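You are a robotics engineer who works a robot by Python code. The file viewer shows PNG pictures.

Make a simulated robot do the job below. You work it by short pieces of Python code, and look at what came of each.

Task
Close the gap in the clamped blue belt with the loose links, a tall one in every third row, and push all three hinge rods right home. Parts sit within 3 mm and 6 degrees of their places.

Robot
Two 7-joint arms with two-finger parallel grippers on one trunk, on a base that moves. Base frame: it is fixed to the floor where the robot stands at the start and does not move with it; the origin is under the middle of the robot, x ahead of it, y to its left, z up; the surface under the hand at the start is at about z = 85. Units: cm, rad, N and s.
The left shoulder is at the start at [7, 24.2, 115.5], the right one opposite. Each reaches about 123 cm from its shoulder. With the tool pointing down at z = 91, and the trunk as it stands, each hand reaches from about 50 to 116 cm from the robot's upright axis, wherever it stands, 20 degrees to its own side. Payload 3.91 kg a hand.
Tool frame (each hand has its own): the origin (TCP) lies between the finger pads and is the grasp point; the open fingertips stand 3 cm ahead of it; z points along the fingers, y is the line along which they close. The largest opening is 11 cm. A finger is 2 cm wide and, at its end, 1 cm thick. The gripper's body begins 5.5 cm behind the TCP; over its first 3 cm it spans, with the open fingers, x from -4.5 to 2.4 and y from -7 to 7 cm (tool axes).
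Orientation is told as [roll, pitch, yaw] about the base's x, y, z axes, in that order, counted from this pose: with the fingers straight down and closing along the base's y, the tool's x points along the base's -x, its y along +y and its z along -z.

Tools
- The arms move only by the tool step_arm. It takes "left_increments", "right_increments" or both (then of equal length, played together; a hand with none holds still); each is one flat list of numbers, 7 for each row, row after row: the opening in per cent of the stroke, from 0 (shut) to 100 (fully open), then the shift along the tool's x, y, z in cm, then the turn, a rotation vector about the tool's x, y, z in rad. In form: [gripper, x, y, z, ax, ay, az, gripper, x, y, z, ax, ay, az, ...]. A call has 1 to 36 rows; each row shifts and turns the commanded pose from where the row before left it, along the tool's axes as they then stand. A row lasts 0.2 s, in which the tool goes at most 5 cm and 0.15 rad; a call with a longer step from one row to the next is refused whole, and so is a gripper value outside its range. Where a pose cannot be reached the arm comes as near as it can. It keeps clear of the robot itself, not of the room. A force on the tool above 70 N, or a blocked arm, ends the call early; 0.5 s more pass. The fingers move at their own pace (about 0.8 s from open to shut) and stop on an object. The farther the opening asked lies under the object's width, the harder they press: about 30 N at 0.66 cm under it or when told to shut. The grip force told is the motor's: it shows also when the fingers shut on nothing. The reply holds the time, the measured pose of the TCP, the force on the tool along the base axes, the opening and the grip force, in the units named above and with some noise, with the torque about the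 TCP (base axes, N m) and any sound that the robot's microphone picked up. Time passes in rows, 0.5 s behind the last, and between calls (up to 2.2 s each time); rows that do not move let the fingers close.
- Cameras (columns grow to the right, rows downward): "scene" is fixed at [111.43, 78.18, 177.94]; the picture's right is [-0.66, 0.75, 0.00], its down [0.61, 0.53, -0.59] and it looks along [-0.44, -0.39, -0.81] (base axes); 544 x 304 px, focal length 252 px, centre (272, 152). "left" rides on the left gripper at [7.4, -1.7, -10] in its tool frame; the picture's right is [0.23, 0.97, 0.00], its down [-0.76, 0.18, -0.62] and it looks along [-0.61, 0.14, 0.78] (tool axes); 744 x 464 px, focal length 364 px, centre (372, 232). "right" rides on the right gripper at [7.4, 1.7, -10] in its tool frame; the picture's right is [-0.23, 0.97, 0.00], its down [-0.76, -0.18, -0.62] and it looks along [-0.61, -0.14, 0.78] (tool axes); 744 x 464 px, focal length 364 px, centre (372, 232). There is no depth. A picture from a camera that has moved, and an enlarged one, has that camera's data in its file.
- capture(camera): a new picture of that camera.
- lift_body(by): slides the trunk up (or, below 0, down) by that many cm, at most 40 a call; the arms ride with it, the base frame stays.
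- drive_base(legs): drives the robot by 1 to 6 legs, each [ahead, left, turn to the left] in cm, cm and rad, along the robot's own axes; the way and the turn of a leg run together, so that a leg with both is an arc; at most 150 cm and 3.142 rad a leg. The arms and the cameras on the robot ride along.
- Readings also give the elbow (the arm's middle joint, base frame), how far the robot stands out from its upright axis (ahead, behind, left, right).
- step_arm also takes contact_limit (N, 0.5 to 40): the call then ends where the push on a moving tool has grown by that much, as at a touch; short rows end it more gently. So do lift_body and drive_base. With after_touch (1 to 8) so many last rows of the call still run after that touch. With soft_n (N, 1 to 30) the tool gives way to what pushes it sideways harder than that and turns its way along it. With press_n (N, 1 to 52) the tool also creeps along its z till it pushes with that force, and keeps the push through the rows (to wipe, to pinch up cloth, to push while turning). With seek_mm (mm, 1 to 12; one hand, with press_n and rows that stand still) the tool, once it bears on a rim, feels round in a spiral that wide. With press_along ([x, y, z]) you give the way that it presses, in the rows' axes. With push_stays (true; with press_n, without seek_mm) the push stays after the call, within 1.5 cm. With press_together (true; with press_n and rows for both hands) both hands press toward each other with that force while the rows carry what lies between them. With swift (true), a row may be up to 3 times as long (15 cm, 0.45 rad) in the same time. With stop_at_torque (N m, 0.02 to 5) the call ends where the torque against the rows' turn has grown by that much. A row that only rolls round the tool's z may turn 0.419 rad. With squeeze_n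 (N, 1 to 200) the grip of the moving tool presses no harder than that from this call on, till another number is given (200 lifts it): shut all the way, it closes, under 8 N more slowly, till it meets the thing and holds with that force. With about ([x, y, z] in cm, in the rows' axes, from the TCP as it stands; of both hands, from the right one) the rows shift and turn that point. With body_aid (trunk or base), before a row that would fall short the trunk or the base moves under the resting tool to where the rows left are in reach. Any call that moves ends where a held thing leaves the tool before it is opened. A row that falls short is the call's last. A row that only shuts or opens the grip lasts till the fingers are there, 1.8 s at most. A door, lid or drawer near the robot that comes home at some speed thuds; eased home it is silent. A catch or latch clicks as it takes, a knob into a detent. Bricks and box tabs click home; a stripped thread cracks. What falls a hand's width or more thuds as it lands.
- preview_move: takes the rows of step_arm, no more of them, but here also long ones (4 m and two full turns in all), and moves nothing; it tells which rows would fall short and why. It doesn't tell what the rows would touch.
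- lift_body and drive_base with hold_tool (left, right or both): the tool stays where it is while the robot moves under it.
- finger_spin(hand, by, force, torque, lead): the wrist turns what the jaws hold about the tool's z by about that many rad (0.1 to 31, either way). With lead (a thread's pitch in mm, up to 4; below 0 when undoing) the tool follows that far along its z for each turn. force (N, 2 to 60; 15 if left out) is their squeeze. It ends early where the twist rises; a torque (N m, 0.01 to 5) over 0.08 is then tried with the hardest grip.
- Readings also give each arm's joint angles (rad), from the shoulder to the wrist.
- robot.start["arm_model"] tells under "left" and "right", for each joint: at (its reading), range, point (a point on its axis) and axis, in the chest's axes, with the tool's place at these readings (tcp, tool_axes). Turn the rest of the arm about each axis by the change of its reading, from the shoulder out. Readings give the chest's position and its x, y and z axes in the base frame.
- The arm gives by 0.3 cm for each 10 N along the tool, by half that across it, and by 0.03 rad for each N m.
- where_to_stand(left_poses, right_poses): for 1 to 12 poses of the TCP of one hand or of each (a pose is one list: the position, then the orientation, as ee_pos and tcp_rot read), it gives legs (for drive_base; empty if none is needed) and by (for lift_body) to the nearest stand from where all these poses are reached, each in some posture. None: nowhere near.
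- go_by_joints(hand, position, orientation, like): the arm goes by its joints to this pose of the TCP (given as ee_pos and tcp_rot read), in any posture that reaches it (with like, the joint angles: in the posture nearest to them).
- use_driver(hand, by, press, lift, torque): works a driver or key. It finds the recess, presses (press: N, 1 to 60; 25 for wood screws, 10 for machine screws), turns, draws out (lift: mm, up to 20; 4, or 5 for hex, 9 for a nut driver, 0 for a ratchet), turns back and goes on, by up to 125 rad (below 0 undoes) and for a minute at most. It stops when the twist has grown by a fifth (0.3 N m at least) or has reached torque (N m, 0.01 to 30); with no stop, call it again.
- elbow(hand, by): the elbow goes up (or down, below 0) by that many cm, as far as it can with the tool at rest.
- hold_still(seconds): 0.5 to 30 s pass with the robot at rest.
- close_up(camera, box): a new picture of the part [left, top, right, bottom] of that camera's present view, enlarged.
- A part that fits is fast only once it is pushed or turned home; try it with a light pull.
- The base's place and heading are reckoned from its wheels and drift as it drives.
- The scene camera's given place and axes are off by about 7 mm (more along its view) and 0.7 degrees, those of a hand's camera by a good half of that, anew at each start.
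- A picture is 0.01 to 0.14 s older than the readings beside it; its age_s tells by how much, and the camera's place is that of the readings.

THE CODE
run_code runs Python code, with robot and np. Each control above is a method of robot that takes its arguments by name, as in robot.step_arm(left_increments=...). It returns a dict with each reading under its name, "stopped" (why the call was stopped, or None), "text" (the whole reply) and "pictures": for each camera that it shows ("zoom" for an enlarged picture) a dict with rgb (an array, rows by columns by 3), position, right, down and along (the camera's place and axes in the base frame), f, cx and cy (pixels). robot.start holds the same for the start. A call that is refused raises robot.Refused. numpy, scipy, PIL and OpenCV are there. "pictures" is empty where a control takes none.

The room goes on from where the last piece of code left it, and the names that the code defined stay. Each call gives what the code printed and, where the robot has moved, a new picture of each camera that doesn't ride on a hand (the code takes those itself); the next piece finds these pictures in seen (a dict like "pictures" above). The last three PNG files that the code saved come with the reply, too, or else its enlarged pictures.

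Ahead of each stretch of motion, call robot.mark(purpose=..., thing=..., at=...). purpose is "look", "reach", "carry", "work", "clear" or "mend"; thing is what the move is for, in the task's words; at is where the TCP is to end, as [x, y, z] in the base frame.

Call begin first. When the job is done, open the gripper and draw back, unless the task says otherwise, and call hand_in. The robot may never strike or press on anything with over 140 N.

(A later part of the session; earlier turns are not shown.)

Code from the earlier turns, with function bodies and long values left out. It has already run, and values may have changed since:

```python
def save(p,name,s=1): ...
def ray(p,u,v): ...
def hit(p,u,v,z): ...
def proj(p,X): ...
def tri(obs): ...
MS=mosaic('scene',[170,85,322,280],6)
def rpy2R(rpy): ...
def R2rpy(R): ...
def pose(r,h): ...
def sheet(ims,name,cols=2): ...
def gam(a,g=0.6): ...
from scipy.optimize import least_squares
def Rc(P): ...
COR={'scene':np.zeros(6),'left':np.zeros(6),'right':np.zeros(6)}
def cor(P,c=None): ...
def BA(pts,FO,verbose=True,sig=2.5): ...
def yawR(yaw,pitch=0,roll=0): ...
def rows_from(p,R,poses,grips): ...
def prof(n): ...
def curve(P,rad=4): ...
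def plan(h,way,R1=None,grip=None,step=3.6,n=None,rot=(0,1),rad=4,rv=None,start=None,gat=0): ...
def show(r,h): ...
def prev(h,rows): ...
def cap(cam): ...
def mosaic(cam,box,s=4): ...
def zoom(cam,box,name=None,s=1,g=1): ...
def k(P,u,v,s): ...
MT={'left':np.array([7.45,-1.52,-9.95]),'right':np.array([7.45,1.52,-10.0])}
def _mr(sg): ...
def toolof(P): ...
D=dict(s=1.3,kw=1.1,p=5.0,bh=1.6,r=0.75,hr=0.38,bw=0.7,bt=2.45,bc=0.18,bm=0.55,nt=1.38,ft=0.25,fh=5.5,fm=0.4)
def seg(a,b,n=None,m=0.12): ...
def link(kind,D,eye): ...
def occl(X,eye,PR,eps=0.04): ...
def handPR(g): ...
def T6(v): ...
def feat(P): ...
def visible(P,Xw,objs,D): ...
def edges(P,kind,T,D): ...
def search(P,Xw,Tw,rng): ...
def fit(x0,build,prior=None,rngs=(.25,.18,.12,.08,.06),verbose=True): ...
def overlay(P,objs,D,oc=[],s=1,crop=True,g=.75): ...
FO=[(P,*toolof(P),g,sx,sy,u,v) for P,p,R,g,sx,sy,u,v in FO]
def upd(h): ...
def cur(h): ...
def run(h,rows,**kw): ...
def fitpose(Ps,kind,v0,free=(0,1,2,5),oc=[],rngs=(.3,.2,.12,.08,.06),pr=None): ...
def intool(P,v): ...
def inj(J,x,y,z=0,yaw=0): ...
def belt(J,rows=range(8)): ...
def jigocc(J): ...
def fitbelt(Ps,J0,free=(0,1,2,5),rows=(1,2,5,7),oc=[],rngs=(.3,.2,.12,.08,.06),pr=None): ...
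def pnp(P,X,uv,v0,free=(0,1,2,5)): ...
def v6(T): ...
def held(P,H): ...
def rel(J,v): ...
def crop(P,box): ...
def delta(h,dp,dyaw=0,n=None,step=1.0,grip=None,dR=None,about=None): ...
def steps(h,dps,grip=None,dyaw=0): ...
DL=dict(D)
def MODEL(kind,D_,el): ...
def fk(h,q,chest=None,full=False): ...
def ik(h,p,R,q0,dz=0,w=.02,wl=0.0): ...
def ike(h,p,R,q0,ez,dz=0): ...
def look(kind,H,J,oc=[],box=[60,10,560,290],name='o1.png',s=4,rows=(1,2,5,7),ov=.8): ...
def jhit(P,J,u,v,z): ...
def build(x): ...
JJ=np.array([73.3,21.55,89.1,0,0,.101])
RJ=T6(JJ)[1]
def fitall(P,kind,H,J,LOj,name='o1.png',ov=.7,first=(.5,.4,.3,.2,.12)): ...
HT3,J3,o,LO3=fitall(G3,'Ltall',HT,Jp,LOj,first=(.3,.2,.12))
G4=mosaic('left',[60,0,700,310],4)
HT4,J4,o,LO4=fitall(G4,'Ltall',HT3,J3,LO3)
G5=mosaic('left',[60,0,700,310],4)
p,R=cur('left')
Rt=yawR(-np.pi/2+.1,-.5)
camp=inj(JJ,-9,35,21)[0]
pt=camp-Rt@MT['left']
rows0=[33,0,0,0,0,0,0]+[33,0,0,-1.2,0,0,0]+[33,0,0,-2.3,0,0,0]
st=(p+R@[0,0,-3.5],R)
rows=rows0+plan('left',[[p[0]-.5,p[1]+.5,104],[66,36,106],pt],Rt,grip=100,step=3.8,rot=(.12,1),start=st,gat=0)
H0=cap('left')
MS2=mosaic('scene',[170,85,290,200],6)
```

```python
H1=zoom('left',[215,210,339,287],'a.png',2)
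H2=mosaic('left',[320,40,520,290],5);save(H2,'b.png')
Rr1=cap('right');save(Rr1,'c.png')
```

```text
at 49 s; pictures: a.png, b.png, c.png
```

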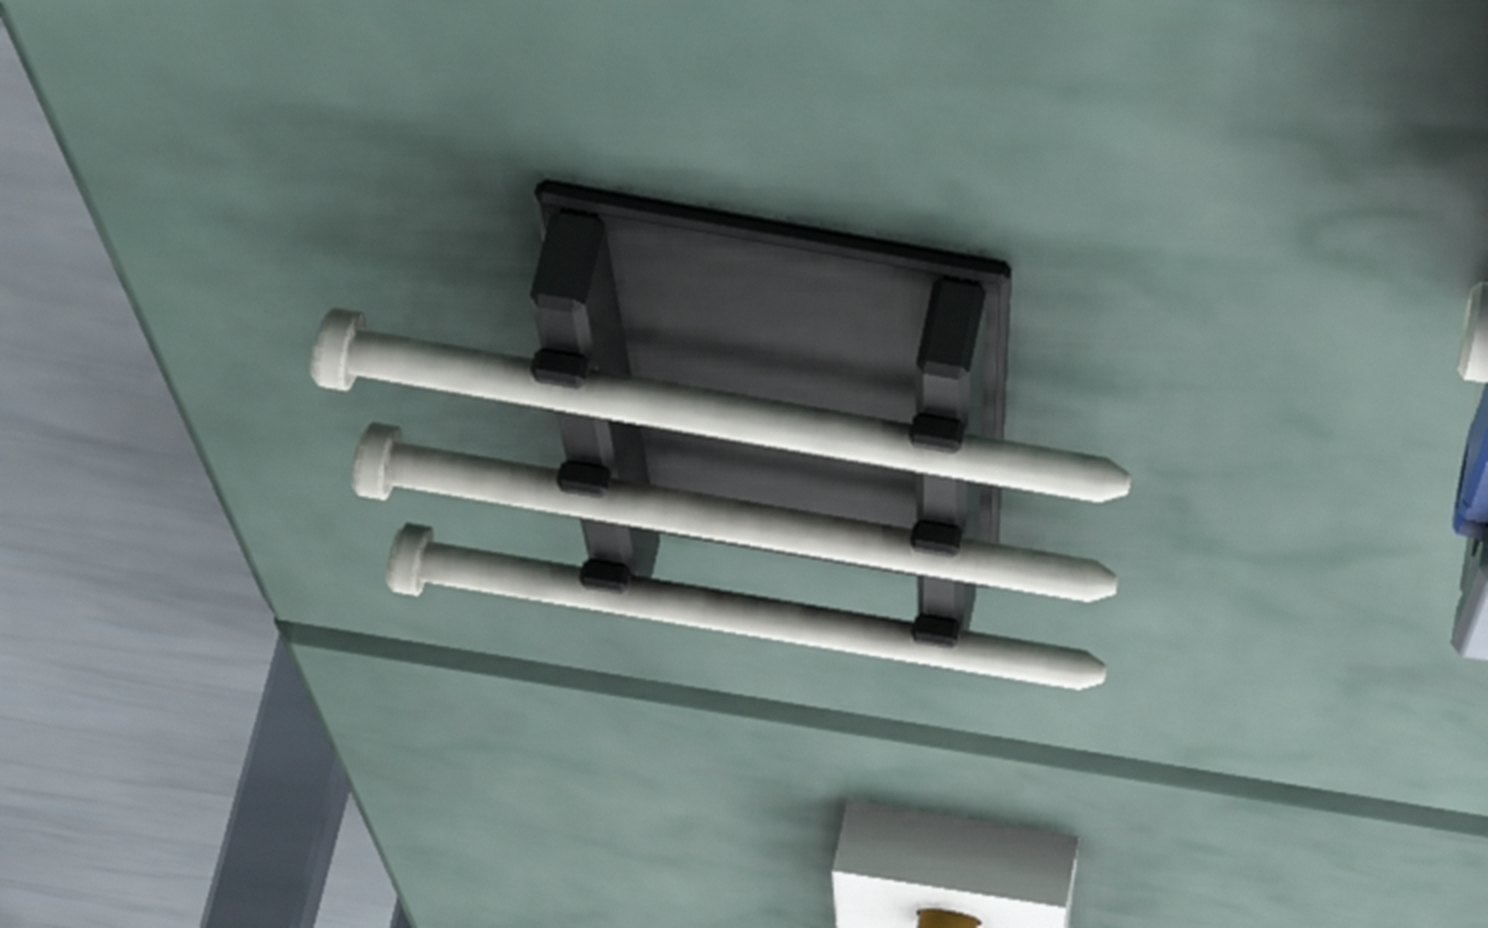

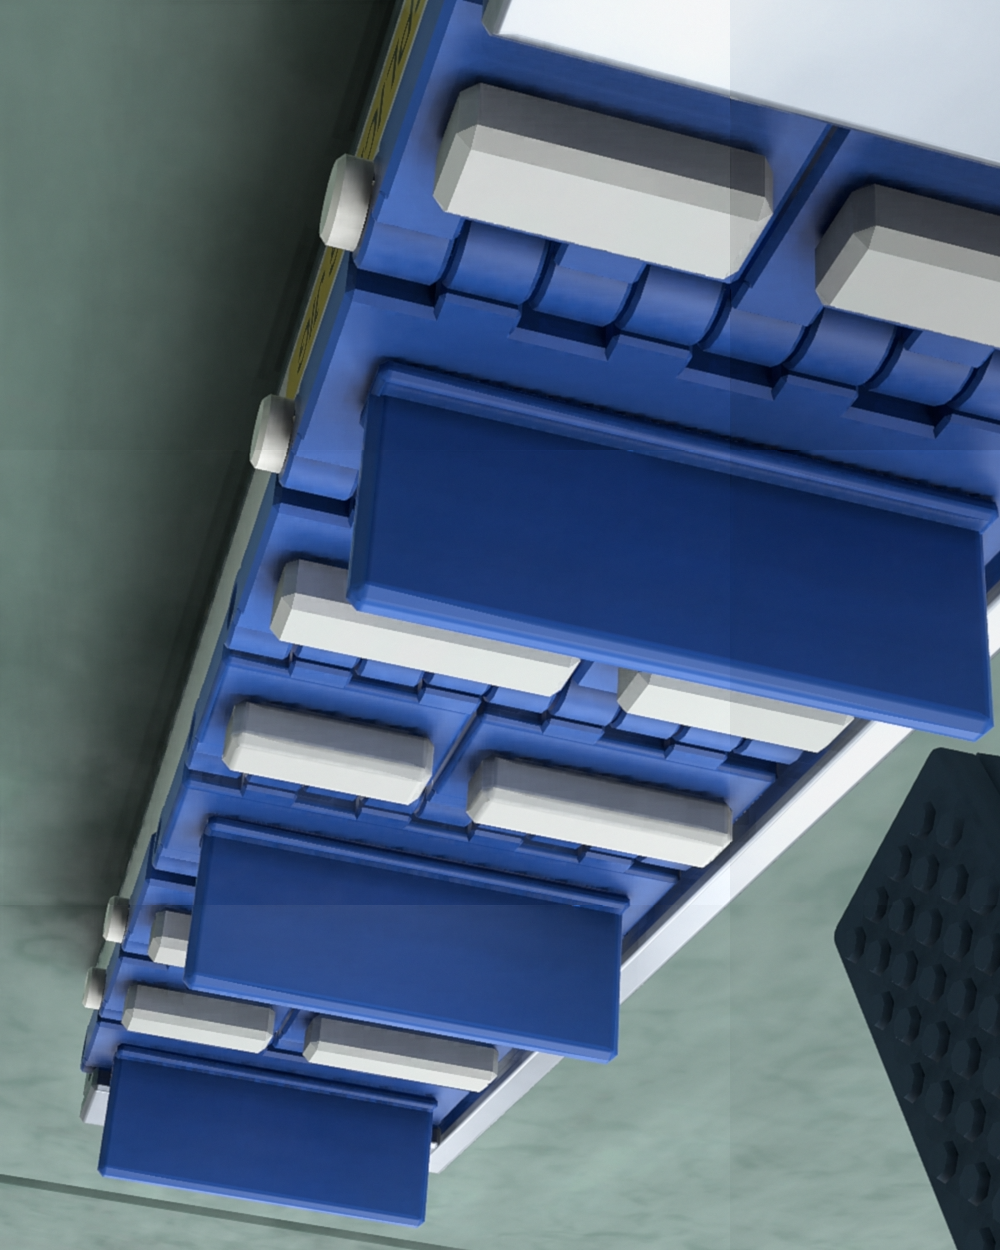

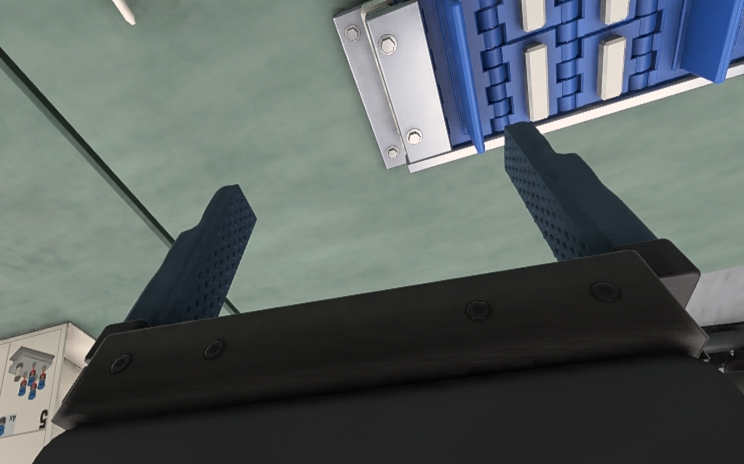

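```python
_cor=cor
def cor(P,c=None): return _cor(P,P.get('c') if c is None else c)
JJ=np.array([73.3,21.58,89.05,0,0,.101]);RJ=T6(JJ)[1]
D.update(fm=1.0,fh=5.65,ft=.33)
LOj=[('Lshort',-3.14,2.55,0),('Llong',2.6,2.35,0),('Ltall',0.03,-2.49,0)]
def loose(J,L=None): return [(k_,inj(J,x,y,0,a)) for k_,x,y,a in (LOj if L is None else L)]
def fitcam(P,items,oc,c0=None,sg=(.3,.3,.3,.008,.008,.008),rngs=(.4,.3,.2,.12,.08,.06),also=[]):
    cp=COR[P['cam']].copy();c0=cp if c0 is None else c0
    def build(x):
        P['c']=x
        for Q,_,_ in also: Q['c']=x
        return D,[(P,kd,T,oc) for kd,T in items]+[(Q,kd,T,[]) for Q,kd,T in also]
    x,sd=fit(c0,build,prior=lambda x:(x-cp)/np.array(sg),rngs=rngs);print('cam',x[:3].round(3).tolist(),x[3:].round(4).tolist());return x
oc=belt(JJ)+loose(JJ)+jigocc(JJ)
c=fitcam(MS2,belt(JJ,(0,1,2,5,6,7)),oc,sg=(.5,.5,1,.01,.01,.01),also=[(MS,'Lshort',T6([62.13,56.8,85,0,0,-.096])),(MS,'Llong',T6([92.1,33.6,85,0,0,-1.082])),(MS,'Ltall',T6([96.25,60.25,85,0,0,3.028]))])
COR['scene']=c
c2=fitcam(H2,belt(JJ,(0,1,2,5,6,7)),oc,rngs=(.5,.4,.3,.2,.12,.08,.06));H1['c']=c2
MR2=mosaic('right',[335,0,744,180],4)
c3=fitcam(MR2,belt(JJ,(0,1,2,5)),oc,rngs=(.7,.5,.4,.3,.2,.12,.08,.06));print(COR)
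sheet([overlay(MS2,belt(JJ)+loose(JJ),D,oc,s=1.7)],'o1.png',1);sheet([overlay(H2,belt(JJ)+loose(JJ),D,oc)],'o2.png',1);sheet([overlay(MR2,belt(JJ)+loose(JJ),D,oc)],'o3.png',1)
RD={}
for n,ob in {'h1':[(H1,318/2,348/2),(MS,254.5,86)],'t1':[(H1,1130/2,483/2),(MS,157,163)],'h2':[(H1,359/2,460/2),(MS,213.5,63.5)],'t2':[(H1,1116/2,584/2),(MS,114.5,140)],'h3':[(H1,394/2,558/2),(MS,172,42)],'t3':[(H1,1105/2,672/2),(MS,73,116.5)]}.items():
    X,e=tri([(cor(P),u,v) for P,u,v in ob]);RD[n]=X;print(n,X,e)
```

```text
n/median err [(95, 0.037), (126, 0.038), (150, 0.042), (124, 0.031), (109, 0.032), (103, 0.053), (80, 0.052), (172, 0.058), (71, 0.059), (98, 0.037), (197, 0.025), (218, 0.05), (372, 0.039)]
cam [0.479, -0.148, 0.418] [0.0031, 0.0113, 0.0045]
n/median err [(36, 0.012), (54, 0.021), (24, 0.016), (41, 0.019), (87, 0.021), (29, 0.024), (99, 0.022), (89, 0.019), (51, 0.016)]
cam [0.529, -0.408, 1.116] [-0.0019, -0.008, -0.0081]
n/median err [(116, 0.017), (68, 0.007), (162, 0.012), (41, 0.02), (136, 0.012)]
cam [0.335, -0.527, 0.018] [-0.0116, 0.0067, 0.0076]
{'scene': array([ 0.48, -0.15,  0.42,  0.  ,  0.01,  0.  ]), 'left': array([ 0.1 , -0.19,  0.77,  0.  , -0.  ,  0.  ]), 'right': array([ 0.31,  0.12, -0.51, -0.  ,  0.  ,  0.01])}
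h1 [54.4  -9.84 87.64] [np.float64(0.21), np.float64(0.21)]
t1 [66.15 -8.87 87.52] [np.float64(0.01), np.float64(0.01)]
h2 [ 54.89 -14.66  87.72] [np.float64(0.18), np.float64(0.18)]
t2 [ 66.67 -13.76  87.53] [np.float64(0.07), np.float64(0.07)]
h3 [ 55.39 -19.67  87.7 ] [np.float64(0.2), np.float64(0.2)]
t3 [ 67.17 -18.71  87.53] [np.float64(0.08), np.float64(0.08)]
at 49 s; pictures: o1.png, o2.png, o3.png
```

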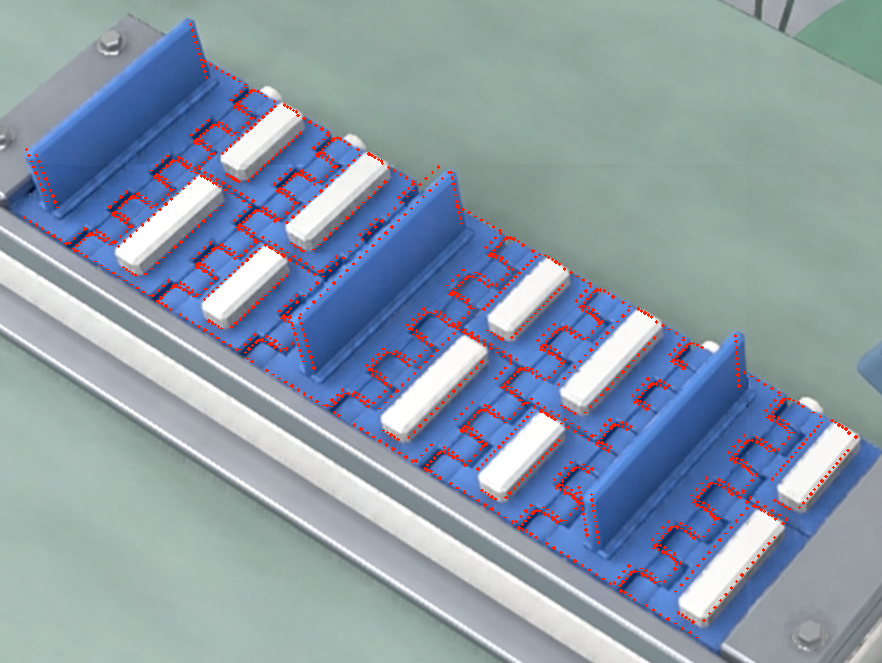

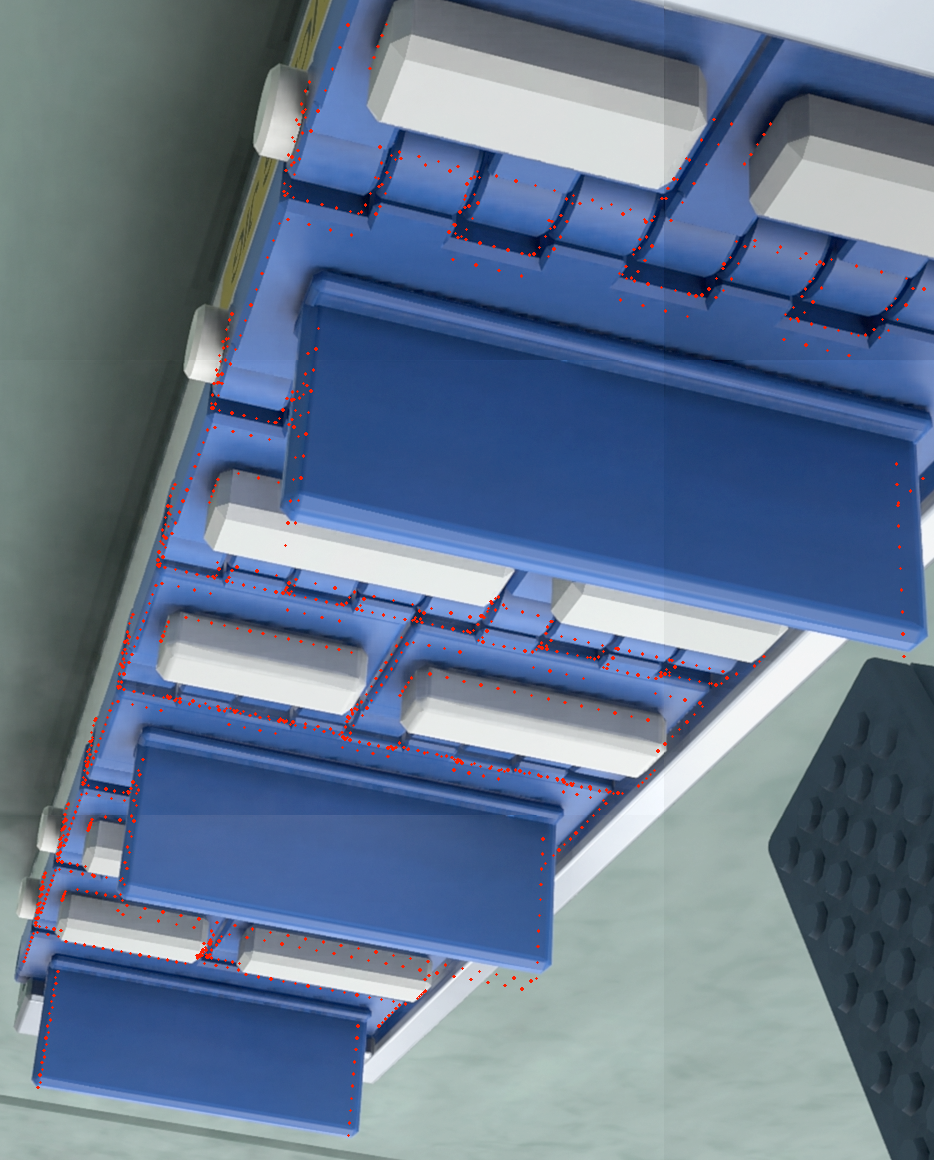

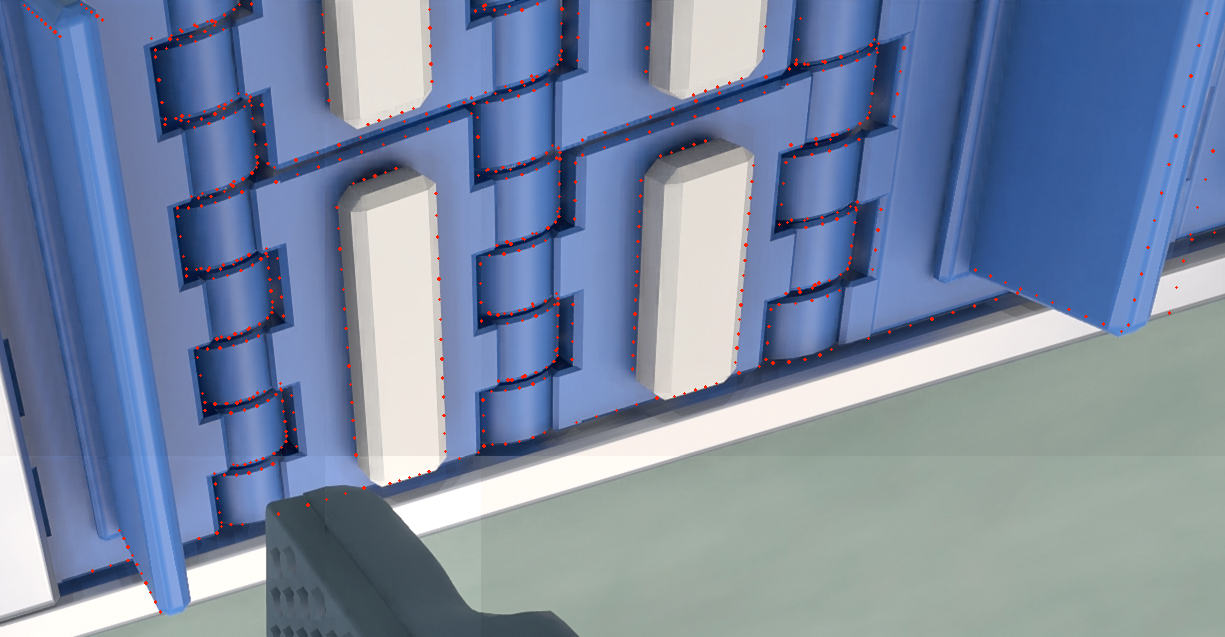

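```python
upd('right')
g1=RD['h1']+1.75*np.array([np.cos(.09),np.sin(.09),0])
robot.mark(purpose='reach',thing='first hinge rod',at=[float(g1[0]),float(g1[1]),89.1])
rows=plan('right',[[58,-9,101],[g1[0],g1[1],94.5]],yawR(.09),grip=25,step=3.6)
prev('right',rows)
r=run('right',rows)
K0=cap('right');save(K0,'a.png')
K1=mosaic('right',[130,20,470,300],4);save(K1,'b.png')
```

```text
9 rows: every row is in reach
t 51.6 stopped None | right pos [55.99, -9.81, 94.38] rot [0.001, -0.006, 0.088] F [1.1, -0.3, -0.5] T [0.0, 0.01, 0.0] gap 2.72 grip 0.0 q [1.752, 0.773, -1.491, 2.251, -1.351, 1.642, -1.738]
["right joints allow a turn about the tool's z of: [5.236, -1.222]"]
   cam-tool [55.9  -9.74 94.41] [0.0014, -0.0026, 0.0903]
at 52 s; pictures: scene, a.png, b.png
```

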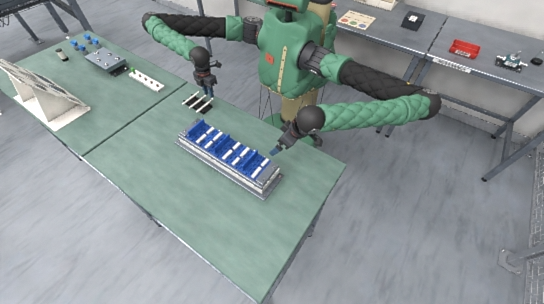

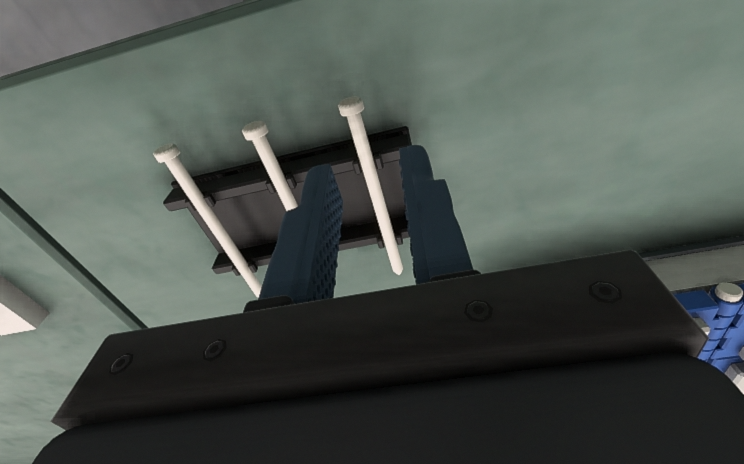

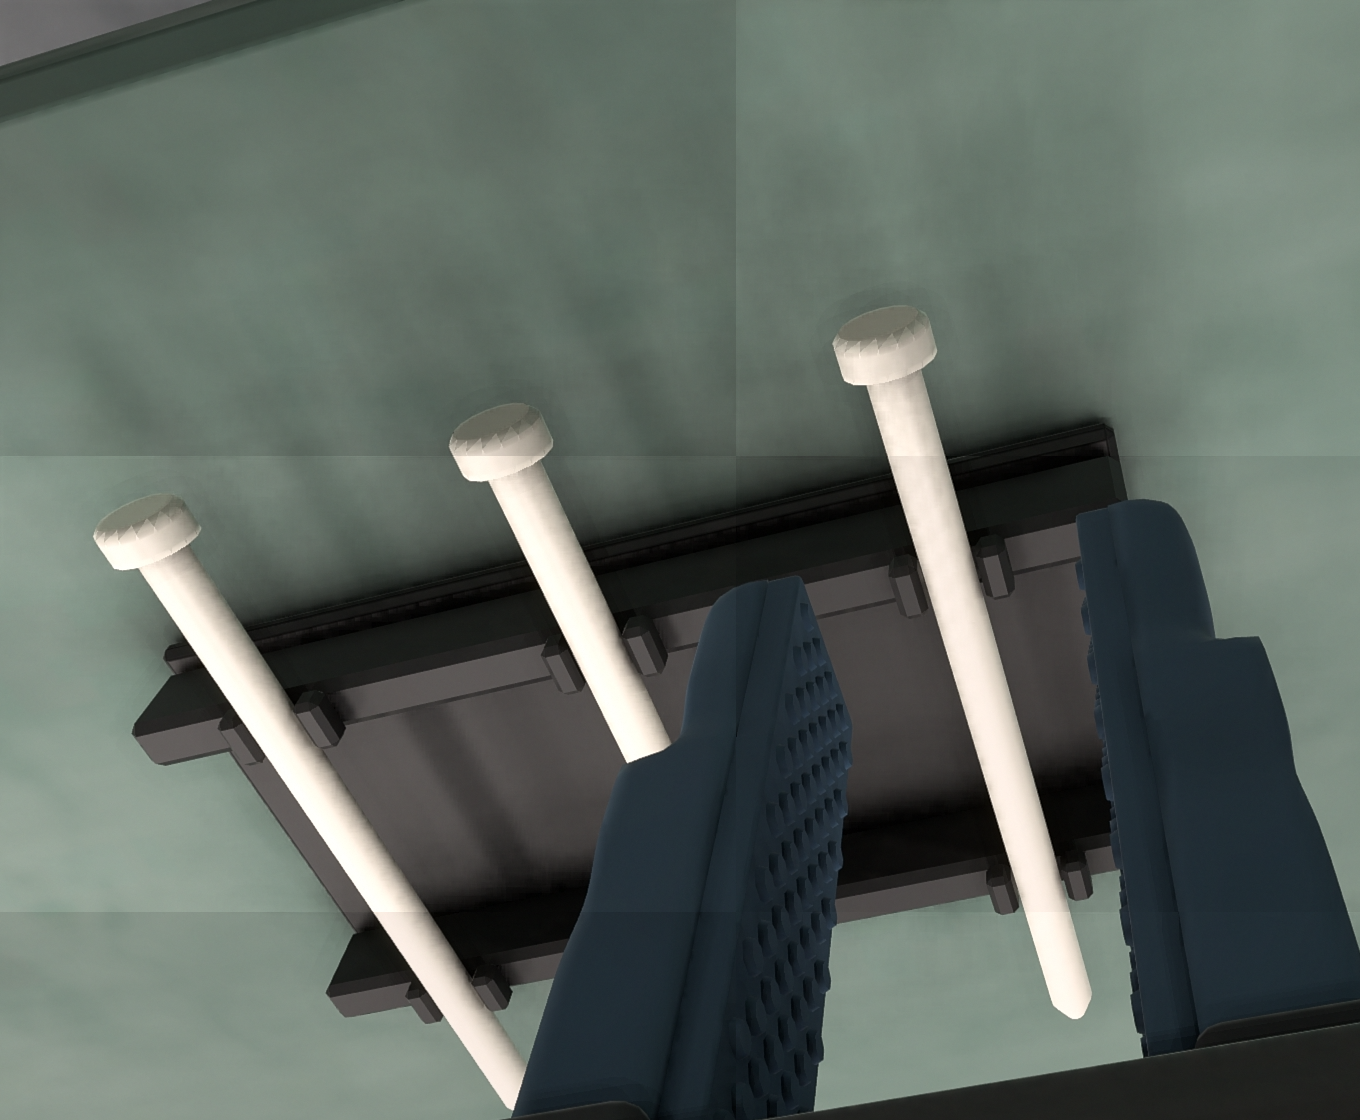

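```python
DR=dict(r=.32,R=.55,h=.5,L=11.3,c=.55,rt=.15)
def rod(DR,eye):
    r,R,h,L,c,rt=[DR[k_] for k_ in ('r','R','h','L','c','rt')];E=[];d=eye[1:];a0=np.arctan2(d[1],d[0]);dn=np.linalg.norm(d)
    for sg in (-1,1):
        for x0,r0,x1,r1,n in ((0,r,L-c,r,50),(-h+.08,R,0,R,4),(L-c,r,L,rt,4)):
            a=a0+sg*np.arccos(min(1,r0/dn));u=np.array([0,np.cos(a),np.sin(a)]);E.append(seg(np.r_[x0,0,0]+r0*u,np.r_[x1,0,0]+r1*u,n,m=.05))
    def arc(x,rr,ac,n):
        a=ac+np.linspace(-1.1,1.1,n);E.append((np.c_[np.full(n,x),rr*np.cos(a),rr*np.sin(a)],np.c_[np.zeros(n),-np.sin(a),np.cos(a)]))
    arc(-h,R-.06,a0+(np.pi if eye[0]<-h else 0),10);arc(0,R,a0+(0 if eye[0]<0 else np.pi),10);arc(L,rt,a0+(0 if eye[0]<L else np.pi),6)
    return np.concatenate([e[0] for e in E]),np.concatenate([e[1] for e in E]),[('c',0,L-c,0,0,r),('c',-h+.06,0,0,0,R)]
def MODEL(kind,D_,el):
    if kind=='rod': return rod(DR,el)
    return link(kind[1:],DL,el) if kind[0]=='L' else link(kind,D_,el)
FO+=[(K1,*toolof(K1),2.74,1,-1,801,576),(K1,*toolof(K1),2.74,-1,-1,854,725),(K1,*toolof(K1),2.74,1,1,1076,515)]
def calf(cam,c0):
    def res(x):
        o=[(proj(_cor(P,x),p+R@np.array([sx*.96,sy*(g/2+.04),3]))-[u,v])/(P['f']/700) for P,p,R,g,sx,sy,u,v in FO if P['cam']==cam]
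        return np.r_[np.concatenate(o),x/[.3,.3,.6,.006,.006,.006]]
    s=least_squares(res,c0);print(cam,s.x.round(4).tolist(),s.fun.round(1));return s.x
calf('left',COR['left']);COR['right']=calf('right',COR['right'])
for z in (87.3,87.6):
  print([hit(cor(K1),u,v,z).round(2).tolist() for u,v in ((881,327),(497,424),(141,514),(1075,1015))])
def build(x):
    DR.update(r=x[10],R=x[11],h=x[12],L=x[13]);return D,[(K1,'rod',T6([x[3*i],x[3*i+1],x[9],0,0,x[3*i+2]]),[]) for i in range(3)]
hs=[hit(cor(K1),u,v,87.55) for u,v in ((881,327),(497,424),(141,514))]
x0=np.r_[np.concatenate([[h[0]+.5,h[1]+.045,.09] for h in hs]),87.55,.32,.55,.5,11.3]
x,sd=fit(x0,build,prior=lambda x:(x[9:]-x0[9:])/[.001,.1,.1,.1,.5],rngs=(.4,.3,.2,.12,.08,.05));print(x.round(3).tolist());xr=x
_,it=build(x);sheet([overlay(K1,[(k_,T) for _,k_,T,_ in it],D,g=1.3)],'o1.png',1)
```

```text
left [0.1461, -0.2158, 0.8657, 0.0031, -0.003, -0.0001] [-0.4 -0.4 -0.6  0.2  0.2  0.6  0.6 -0.6  2.1  0.8 -1.2  0.1 -0.7 -0.8  0.5 -0.7  1.4  0.5 -0.5 -0. ]
right [0.2657, 0.1102, -0.4214, -0.0019, 0.0025, 0.0056] [-0.   0.1 -0.2 -0.1  0.1 -0.4  0.2  1.   0.9 -0.8  0.5  0.3 -1.3  0.1  0.9  0.4 -0.7 -0.3  0.4  0.9]
[[54.09, -10.39, 87.3], [54.59, -15.35, 87.3], [55.09, -20.32, 87.3], [66.08, -9.21, 87.3]]
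[[53.99, -10.36, 87.6], [54.48, -15.23, 87.6], [54.97, -20.12, 87.6], [65.78, -9.2, 87.6]]
n/median err [(133, 0.003), (57, 0.004), (102, 0.004)]
[54.447, -10.341, 0.102, 54.946, -15.257, 0.101, 55.448, -20.173, 0.106, 87.55, 0.345, 0.59, 0.484, 11.526]
at 52 s; pictures: o1.png
```

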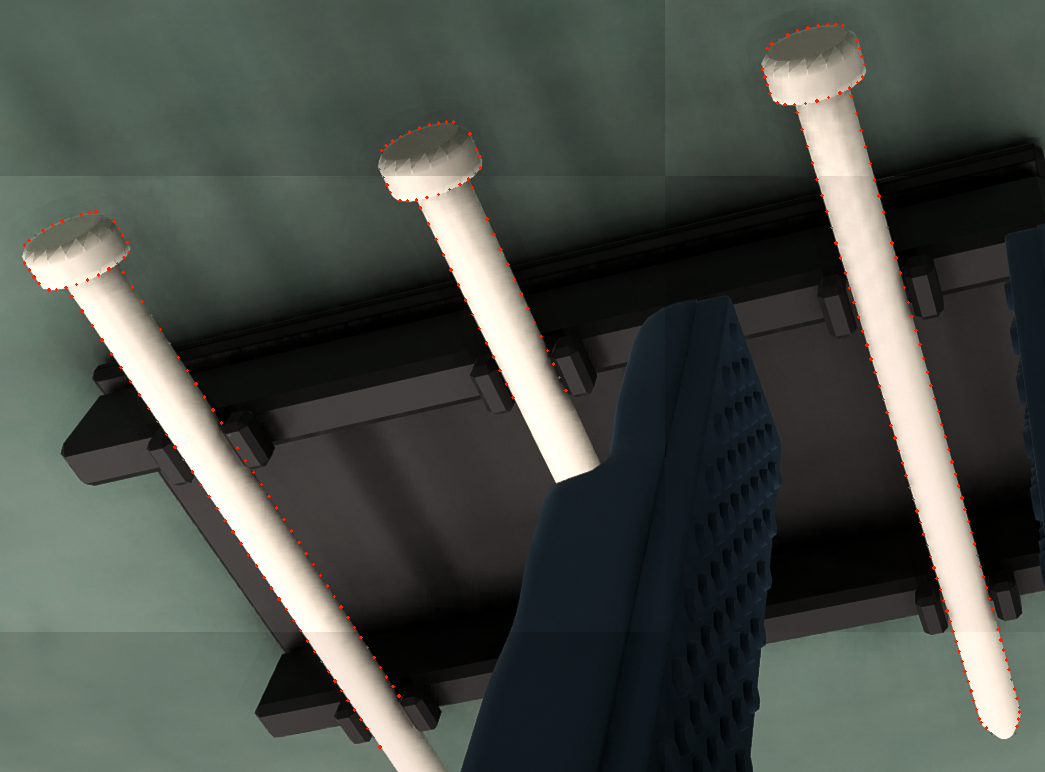

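```python
def build(x):
    DR.update(r=x[10],R=x[11],h=x[12],L=x[13],c=x[14],rt=x[15]);return D,[(K1,'rod',T6([x[3*i],x[3*i+1],x[9],0,0,x[3*i+2]]),[]) for i in range(3)]
x0=np.r_[xr,.55,.15];x0[9]=87.4
x,sd=fit(x0,build,prior=lambda x:(x[9:]-x0[9:])/[.001,.1,.1,.1,.5,.2,.1],rngs=(.3,.2,.12,.08,.05));print(x.round(3).tolist());xr=x
RK=[np.r_[x[3*i],x[3*i+1],x[9],0,0,x[3*i+2]] for i in range(3)]
for n,u,v,z in (('top near',840,572,-.35),('top near',1040,530,-.35),('top far',840,616,-.35),('cheek',903,553,-.3),('cheek',990,535,-.3),('cheek top',903,563,0),('base',1108,420,-2.4),('base top',1108,428,-2.1),('far sup',950,870,-.35)):
    print(n,jhit(K1,RK[0],u,v,z))
intool(K1,RK[0])
H3=zoom('left',[215,190,339,267],'a.png',2)
```

```text
n/median err [(133, 0.003), (57, 0.005), (102, 0.004)]
[54.502, -10.356, 0.102, 55.005, -15.315, 0.101, 55.511, -20.273, 0.106, 87.4, 0.349, 0.595, 0.488, 11.607, 0.458, 0.111]
top near [ 2.72 -1.49 -0.35]
top near [ 2.78  1.28 -0.35]
top far [ 3.38 -1.69 -0.35]
cheek [ 2.64 -0.58 -0.3 ]
cheek [ 2.67  0.62 -0.3 ]
cheek top [ 2.63 -0.57  0.  ]
base [ 2.39  2.44 -2.4 ]
base top [ 2.37  2.42 -2.1 ]
far sup [ 8.2  -1.36 -0.35]
  in tool [1.469, -0.502, 7.003] rot [-0.0014, 0.0027, 0.012]
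at 52 s; pictures: a.png
```

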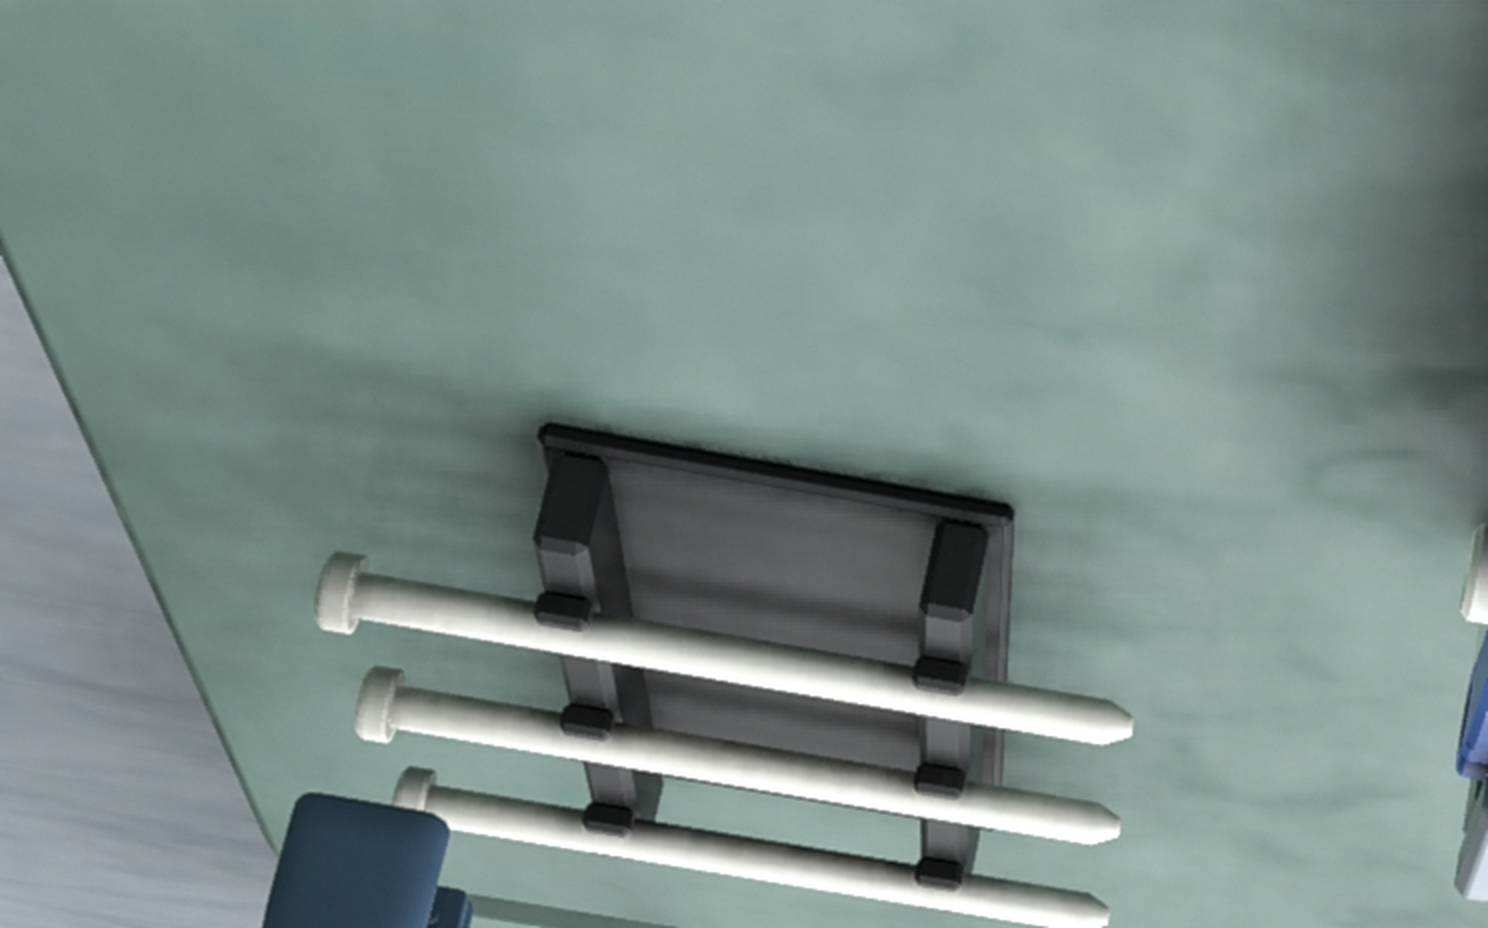

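```python
def rodpt(v,x,z=0):
    t,R=T6(v);return t+R@[x,0,z]
g=rodpt(RK[0],1.33,1.55);print(g)
rows=plan('right',[[g[0],g[1],92.3],g],yawR(.102),step=1.7,rot=(0,.5),rad=1.5)
prev('right',rows)
r=run('right',rows)
K2=mosaic('right',[130,60,470,300],4)
vk=[fitpose([K2],'rod',RK[i],free=(0,1,5),rngs=(.4,.3,.2,.1,.06)) for i in range(3)]
intool(K2,vk[0])
sheet([overlay(K2,[('rod',T6(v_)) for v_ in vk],D,g=1.1,crop=False)],'o1.png',1)
```

```text
[ 55.82 -10.22  88.95]
5 rows: every row is in reach
t 53.0 stopped None | right pos [55.91, -10.48, 88.82] rot [0.003, -0.004, 0.098] F [0.2, 1.1, -0.1] T [0.0, 0.0, -0.01] gap 2.72 grip 0.0 q [1.684, 0.791, -1.539, 2.279, -1.449, 1.599, -1.749]
["right joints allow a turn about the tool's z of: [4.712, -1.222]"]
   cam-tool [ 55.91 -10.29  89.06] [0.0017, -0.0004, 0.0972]
n/median err [(79, 0.002)]
rod [54.681, -10.333, 87.4, 0.0, 0.0, 0.101] sd [0.006, 0.004, 0.002]
n/median err [(42, 0.003)]
rod [55.168, -15.299, 87.4, 0.0, 0.0, 0.102] sd [0.006, 0.006, 0.006]
n/median err [(51, 0.003)]
rod [55.662, -20.264, 87.4, 0.0, 0.0, 0.11] sd [0.011, 0.008, 0.003]
  in tool [1.232, 0.077, 1.66] rot [-0.0017, 0.0004, 0.0034]
at 53 s; pictures: scene, o1.png
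```

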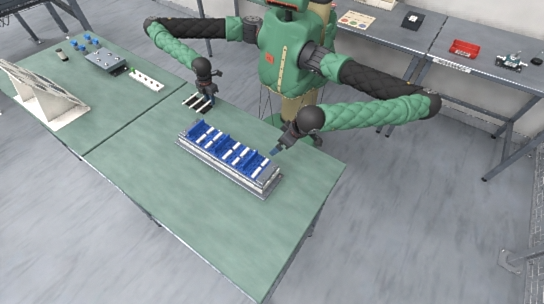

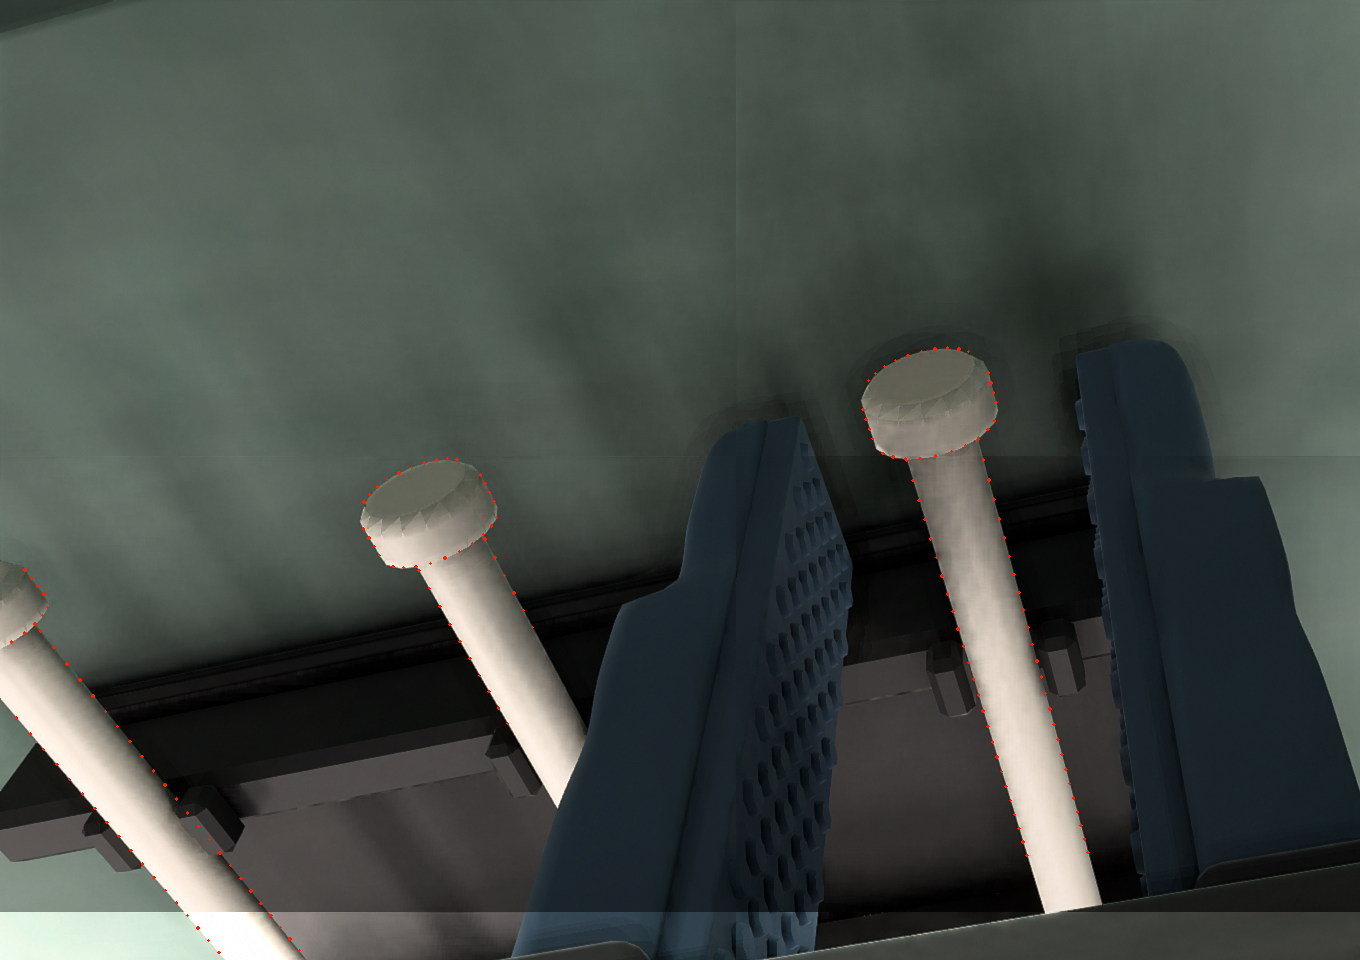

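```python
r=run('right',[25,-.08,.07,0,0,0,0]+[0,0,0,0,0,0,0]*2)
K3=mosaic('right',[130,60,470,300],4)
def build(x):
    return D,[(K3,'rod',T6([x[3*i],x[3*i+1],x[6],0,0,x[3*i+2]]),[]) for i in range(2)]
x0=np.r_[vk[0][[0,1,5]],vk[1][[0,1,5]],87.4]
x,sd=fit(x0,build,rngs=(.4,.3,.2,.1,.06),prior=lambda x:(x[[2,5,6]]-x0[[2,5,6]])/[.01,.01,.1]);print(x.round(3).tolist())
vh=np.r_[x[0],x[1],x[6],0,0,x[2]];HR=intool(K3,vh)
sheet([overlay(K3,[(k_,T) for _,k_,T,_ in build(x)[1]],D,g=1.0,crop=False)],'o1.png',1)
H4=zoom('left',[205,190,329,267],'a.png',2)
```

```text
t 54.0 stopped None | right pos [55.99, -10.33, 88.86] rot [0.001, -0.002, 0.098] F [-0.1, 0.8, 0.1] T [-0.01, -0.01, 0.04] gap 0.53 grip 29.9 q [1.682, 0.789, -1.539, 2.276, -1.449, 1.6, -1.749]
["right joints allow a turn about the tool's z of: [4.712, -1.222]"]
   cam-tool [ 55.91 -10.2   89.05] [0.0001, 0.0006, 0.0985]
n/median err [(28, 0.004), (66, 0.003)]
[54.568, -10.354, 0.101, 55.071, -15.307, 0.104, 87.407]
  in tool [1.347, -0.022, 1.639] rot [-0.0001, -0.0006, 0.0026]
at 54 s; pictures: scene, o1.png, a.png
```

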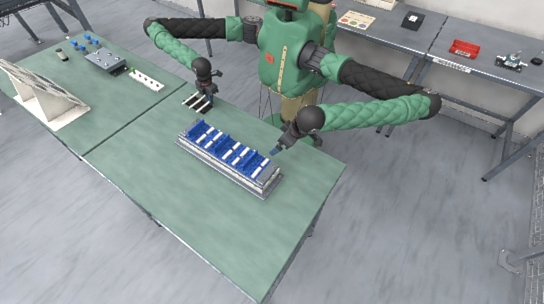

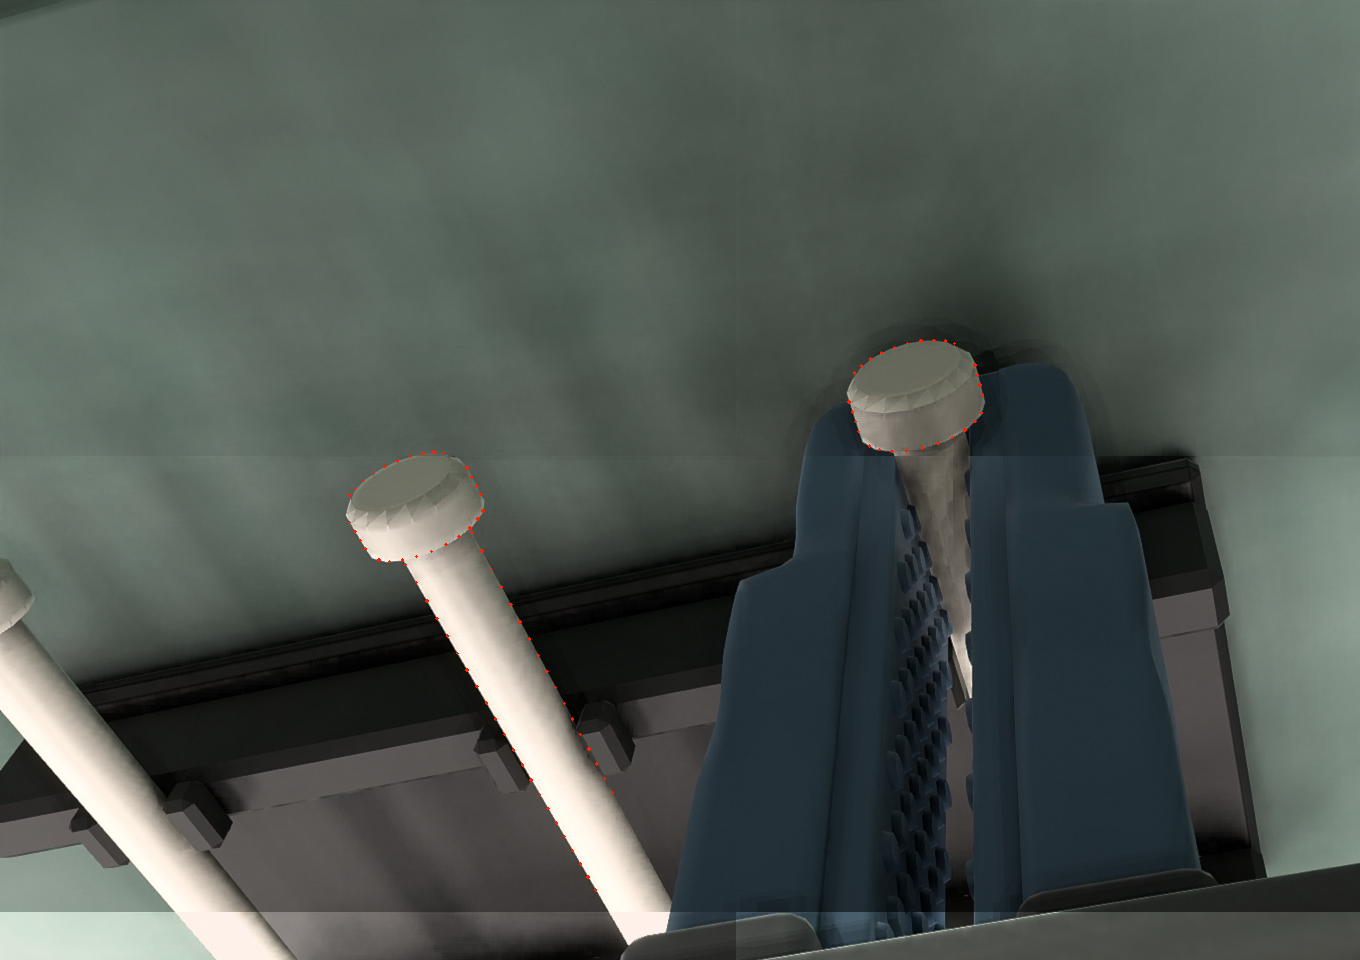

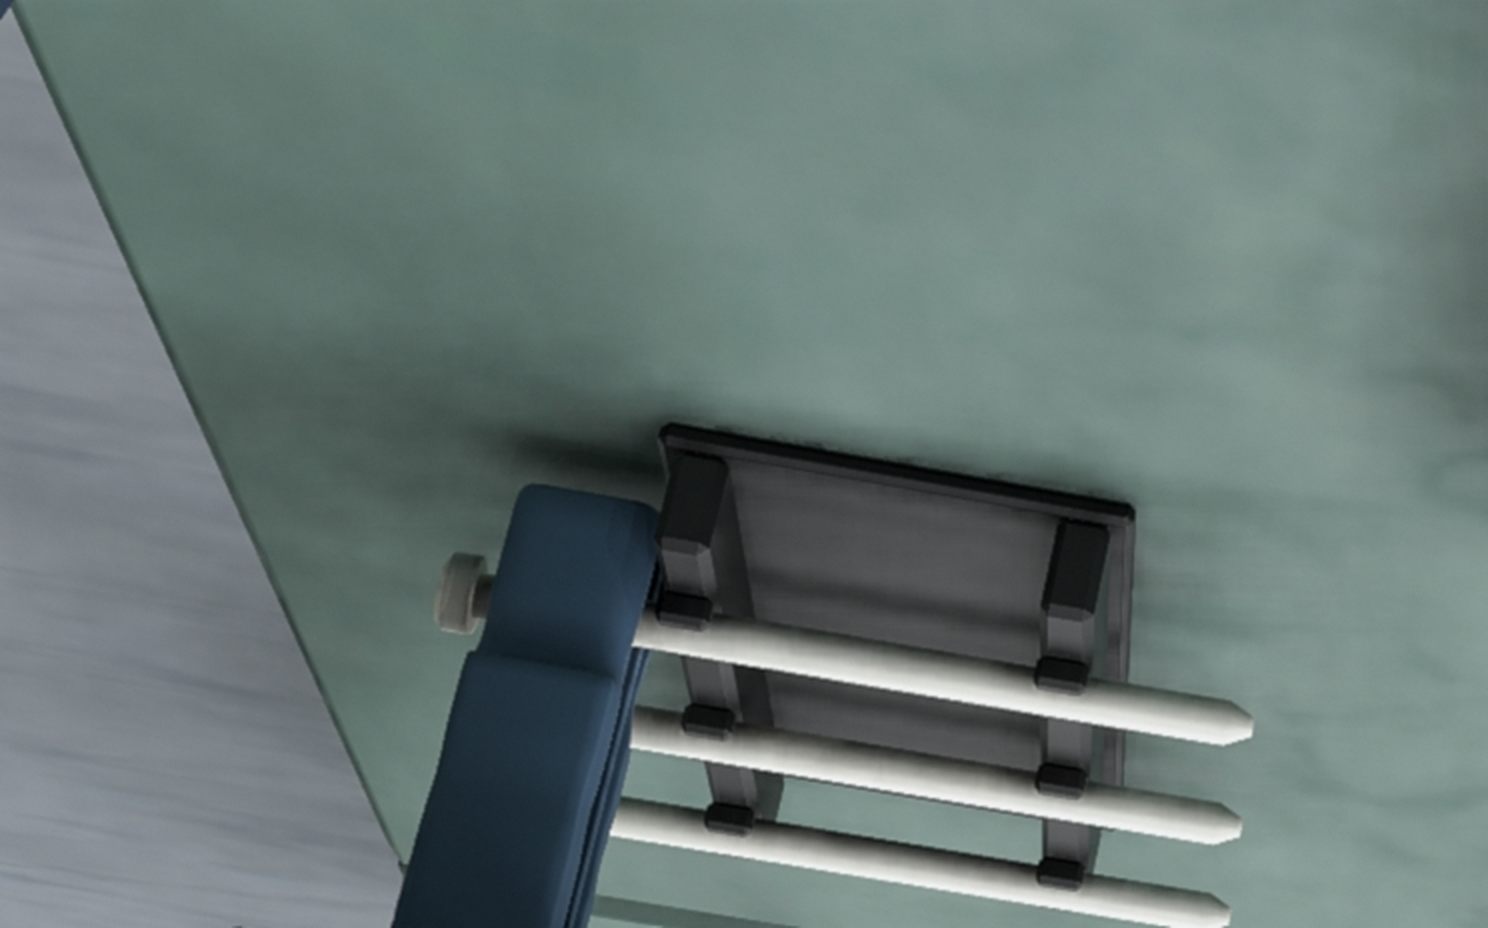

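```python
MR2.pop('c',None)
JR=fitbelt([MR2],JJ+[-.3,-.45,0,0,0,0],rows=(1,2),oc=loose(JJ),rngs=(.6,.4,.3,.2,.1,.06))
JR=np.r_[JR[:2],89.05,0,0,.101]
DR['L']=11.45
def tcp_for(J,xtip,y,z=.8):
    return inj(J,xtip-DR['L']+HR[0][0],y,z+HR[0][2])[0]
pt=tcp_for(JR,-7.2,-5);print(pt)
p,R=cur('right')
robot.mark(purpose='carry',thing='first hinge rod',at=[float(a) for a in pt])
rows=plan('right',[[p[0],p[1],93.0],tcp_for(JR,-9.5,-7,1.6),pt],yawR(.101),step=3.2,rad=3)
prev('right',rows)
r=run('right',rows)
N0=cap('left');save(N0,'a.png')
N1=cap('right');save(N1,'b.png')
```

```text
n/median err [(71, 0.015), (162, 0.01), (43, 0.016), (142, 0.013)]
belt [73.277, 21.446, 89.552, 0.0, 0.0, 0.1] sd [0.007, 0.007, 0.014, 0.001]
[56.57 14.73 91.49]
12 rows: every row is in reach
t 57.1 stopped None | right pos [56.61, 14.71, 91.21] rot [-0.001, -0.002, 0.108] F [-0.6, -0.7, 0.1] T [0.01, 0.01, -0.01] gap 0.52 grip 29.9 q [1.724, 0.281, -1.536, 1.995, -1.415, 1.578, -1.531]
["right joints allow a turn about the tool's z of: [5.411, -1.396]"]
   cam-tool [56.67 14.88 91.47] [-0.0001, 0.0023, 0.1075]
at 57 s; pictures: scene, a.png, b.png
```

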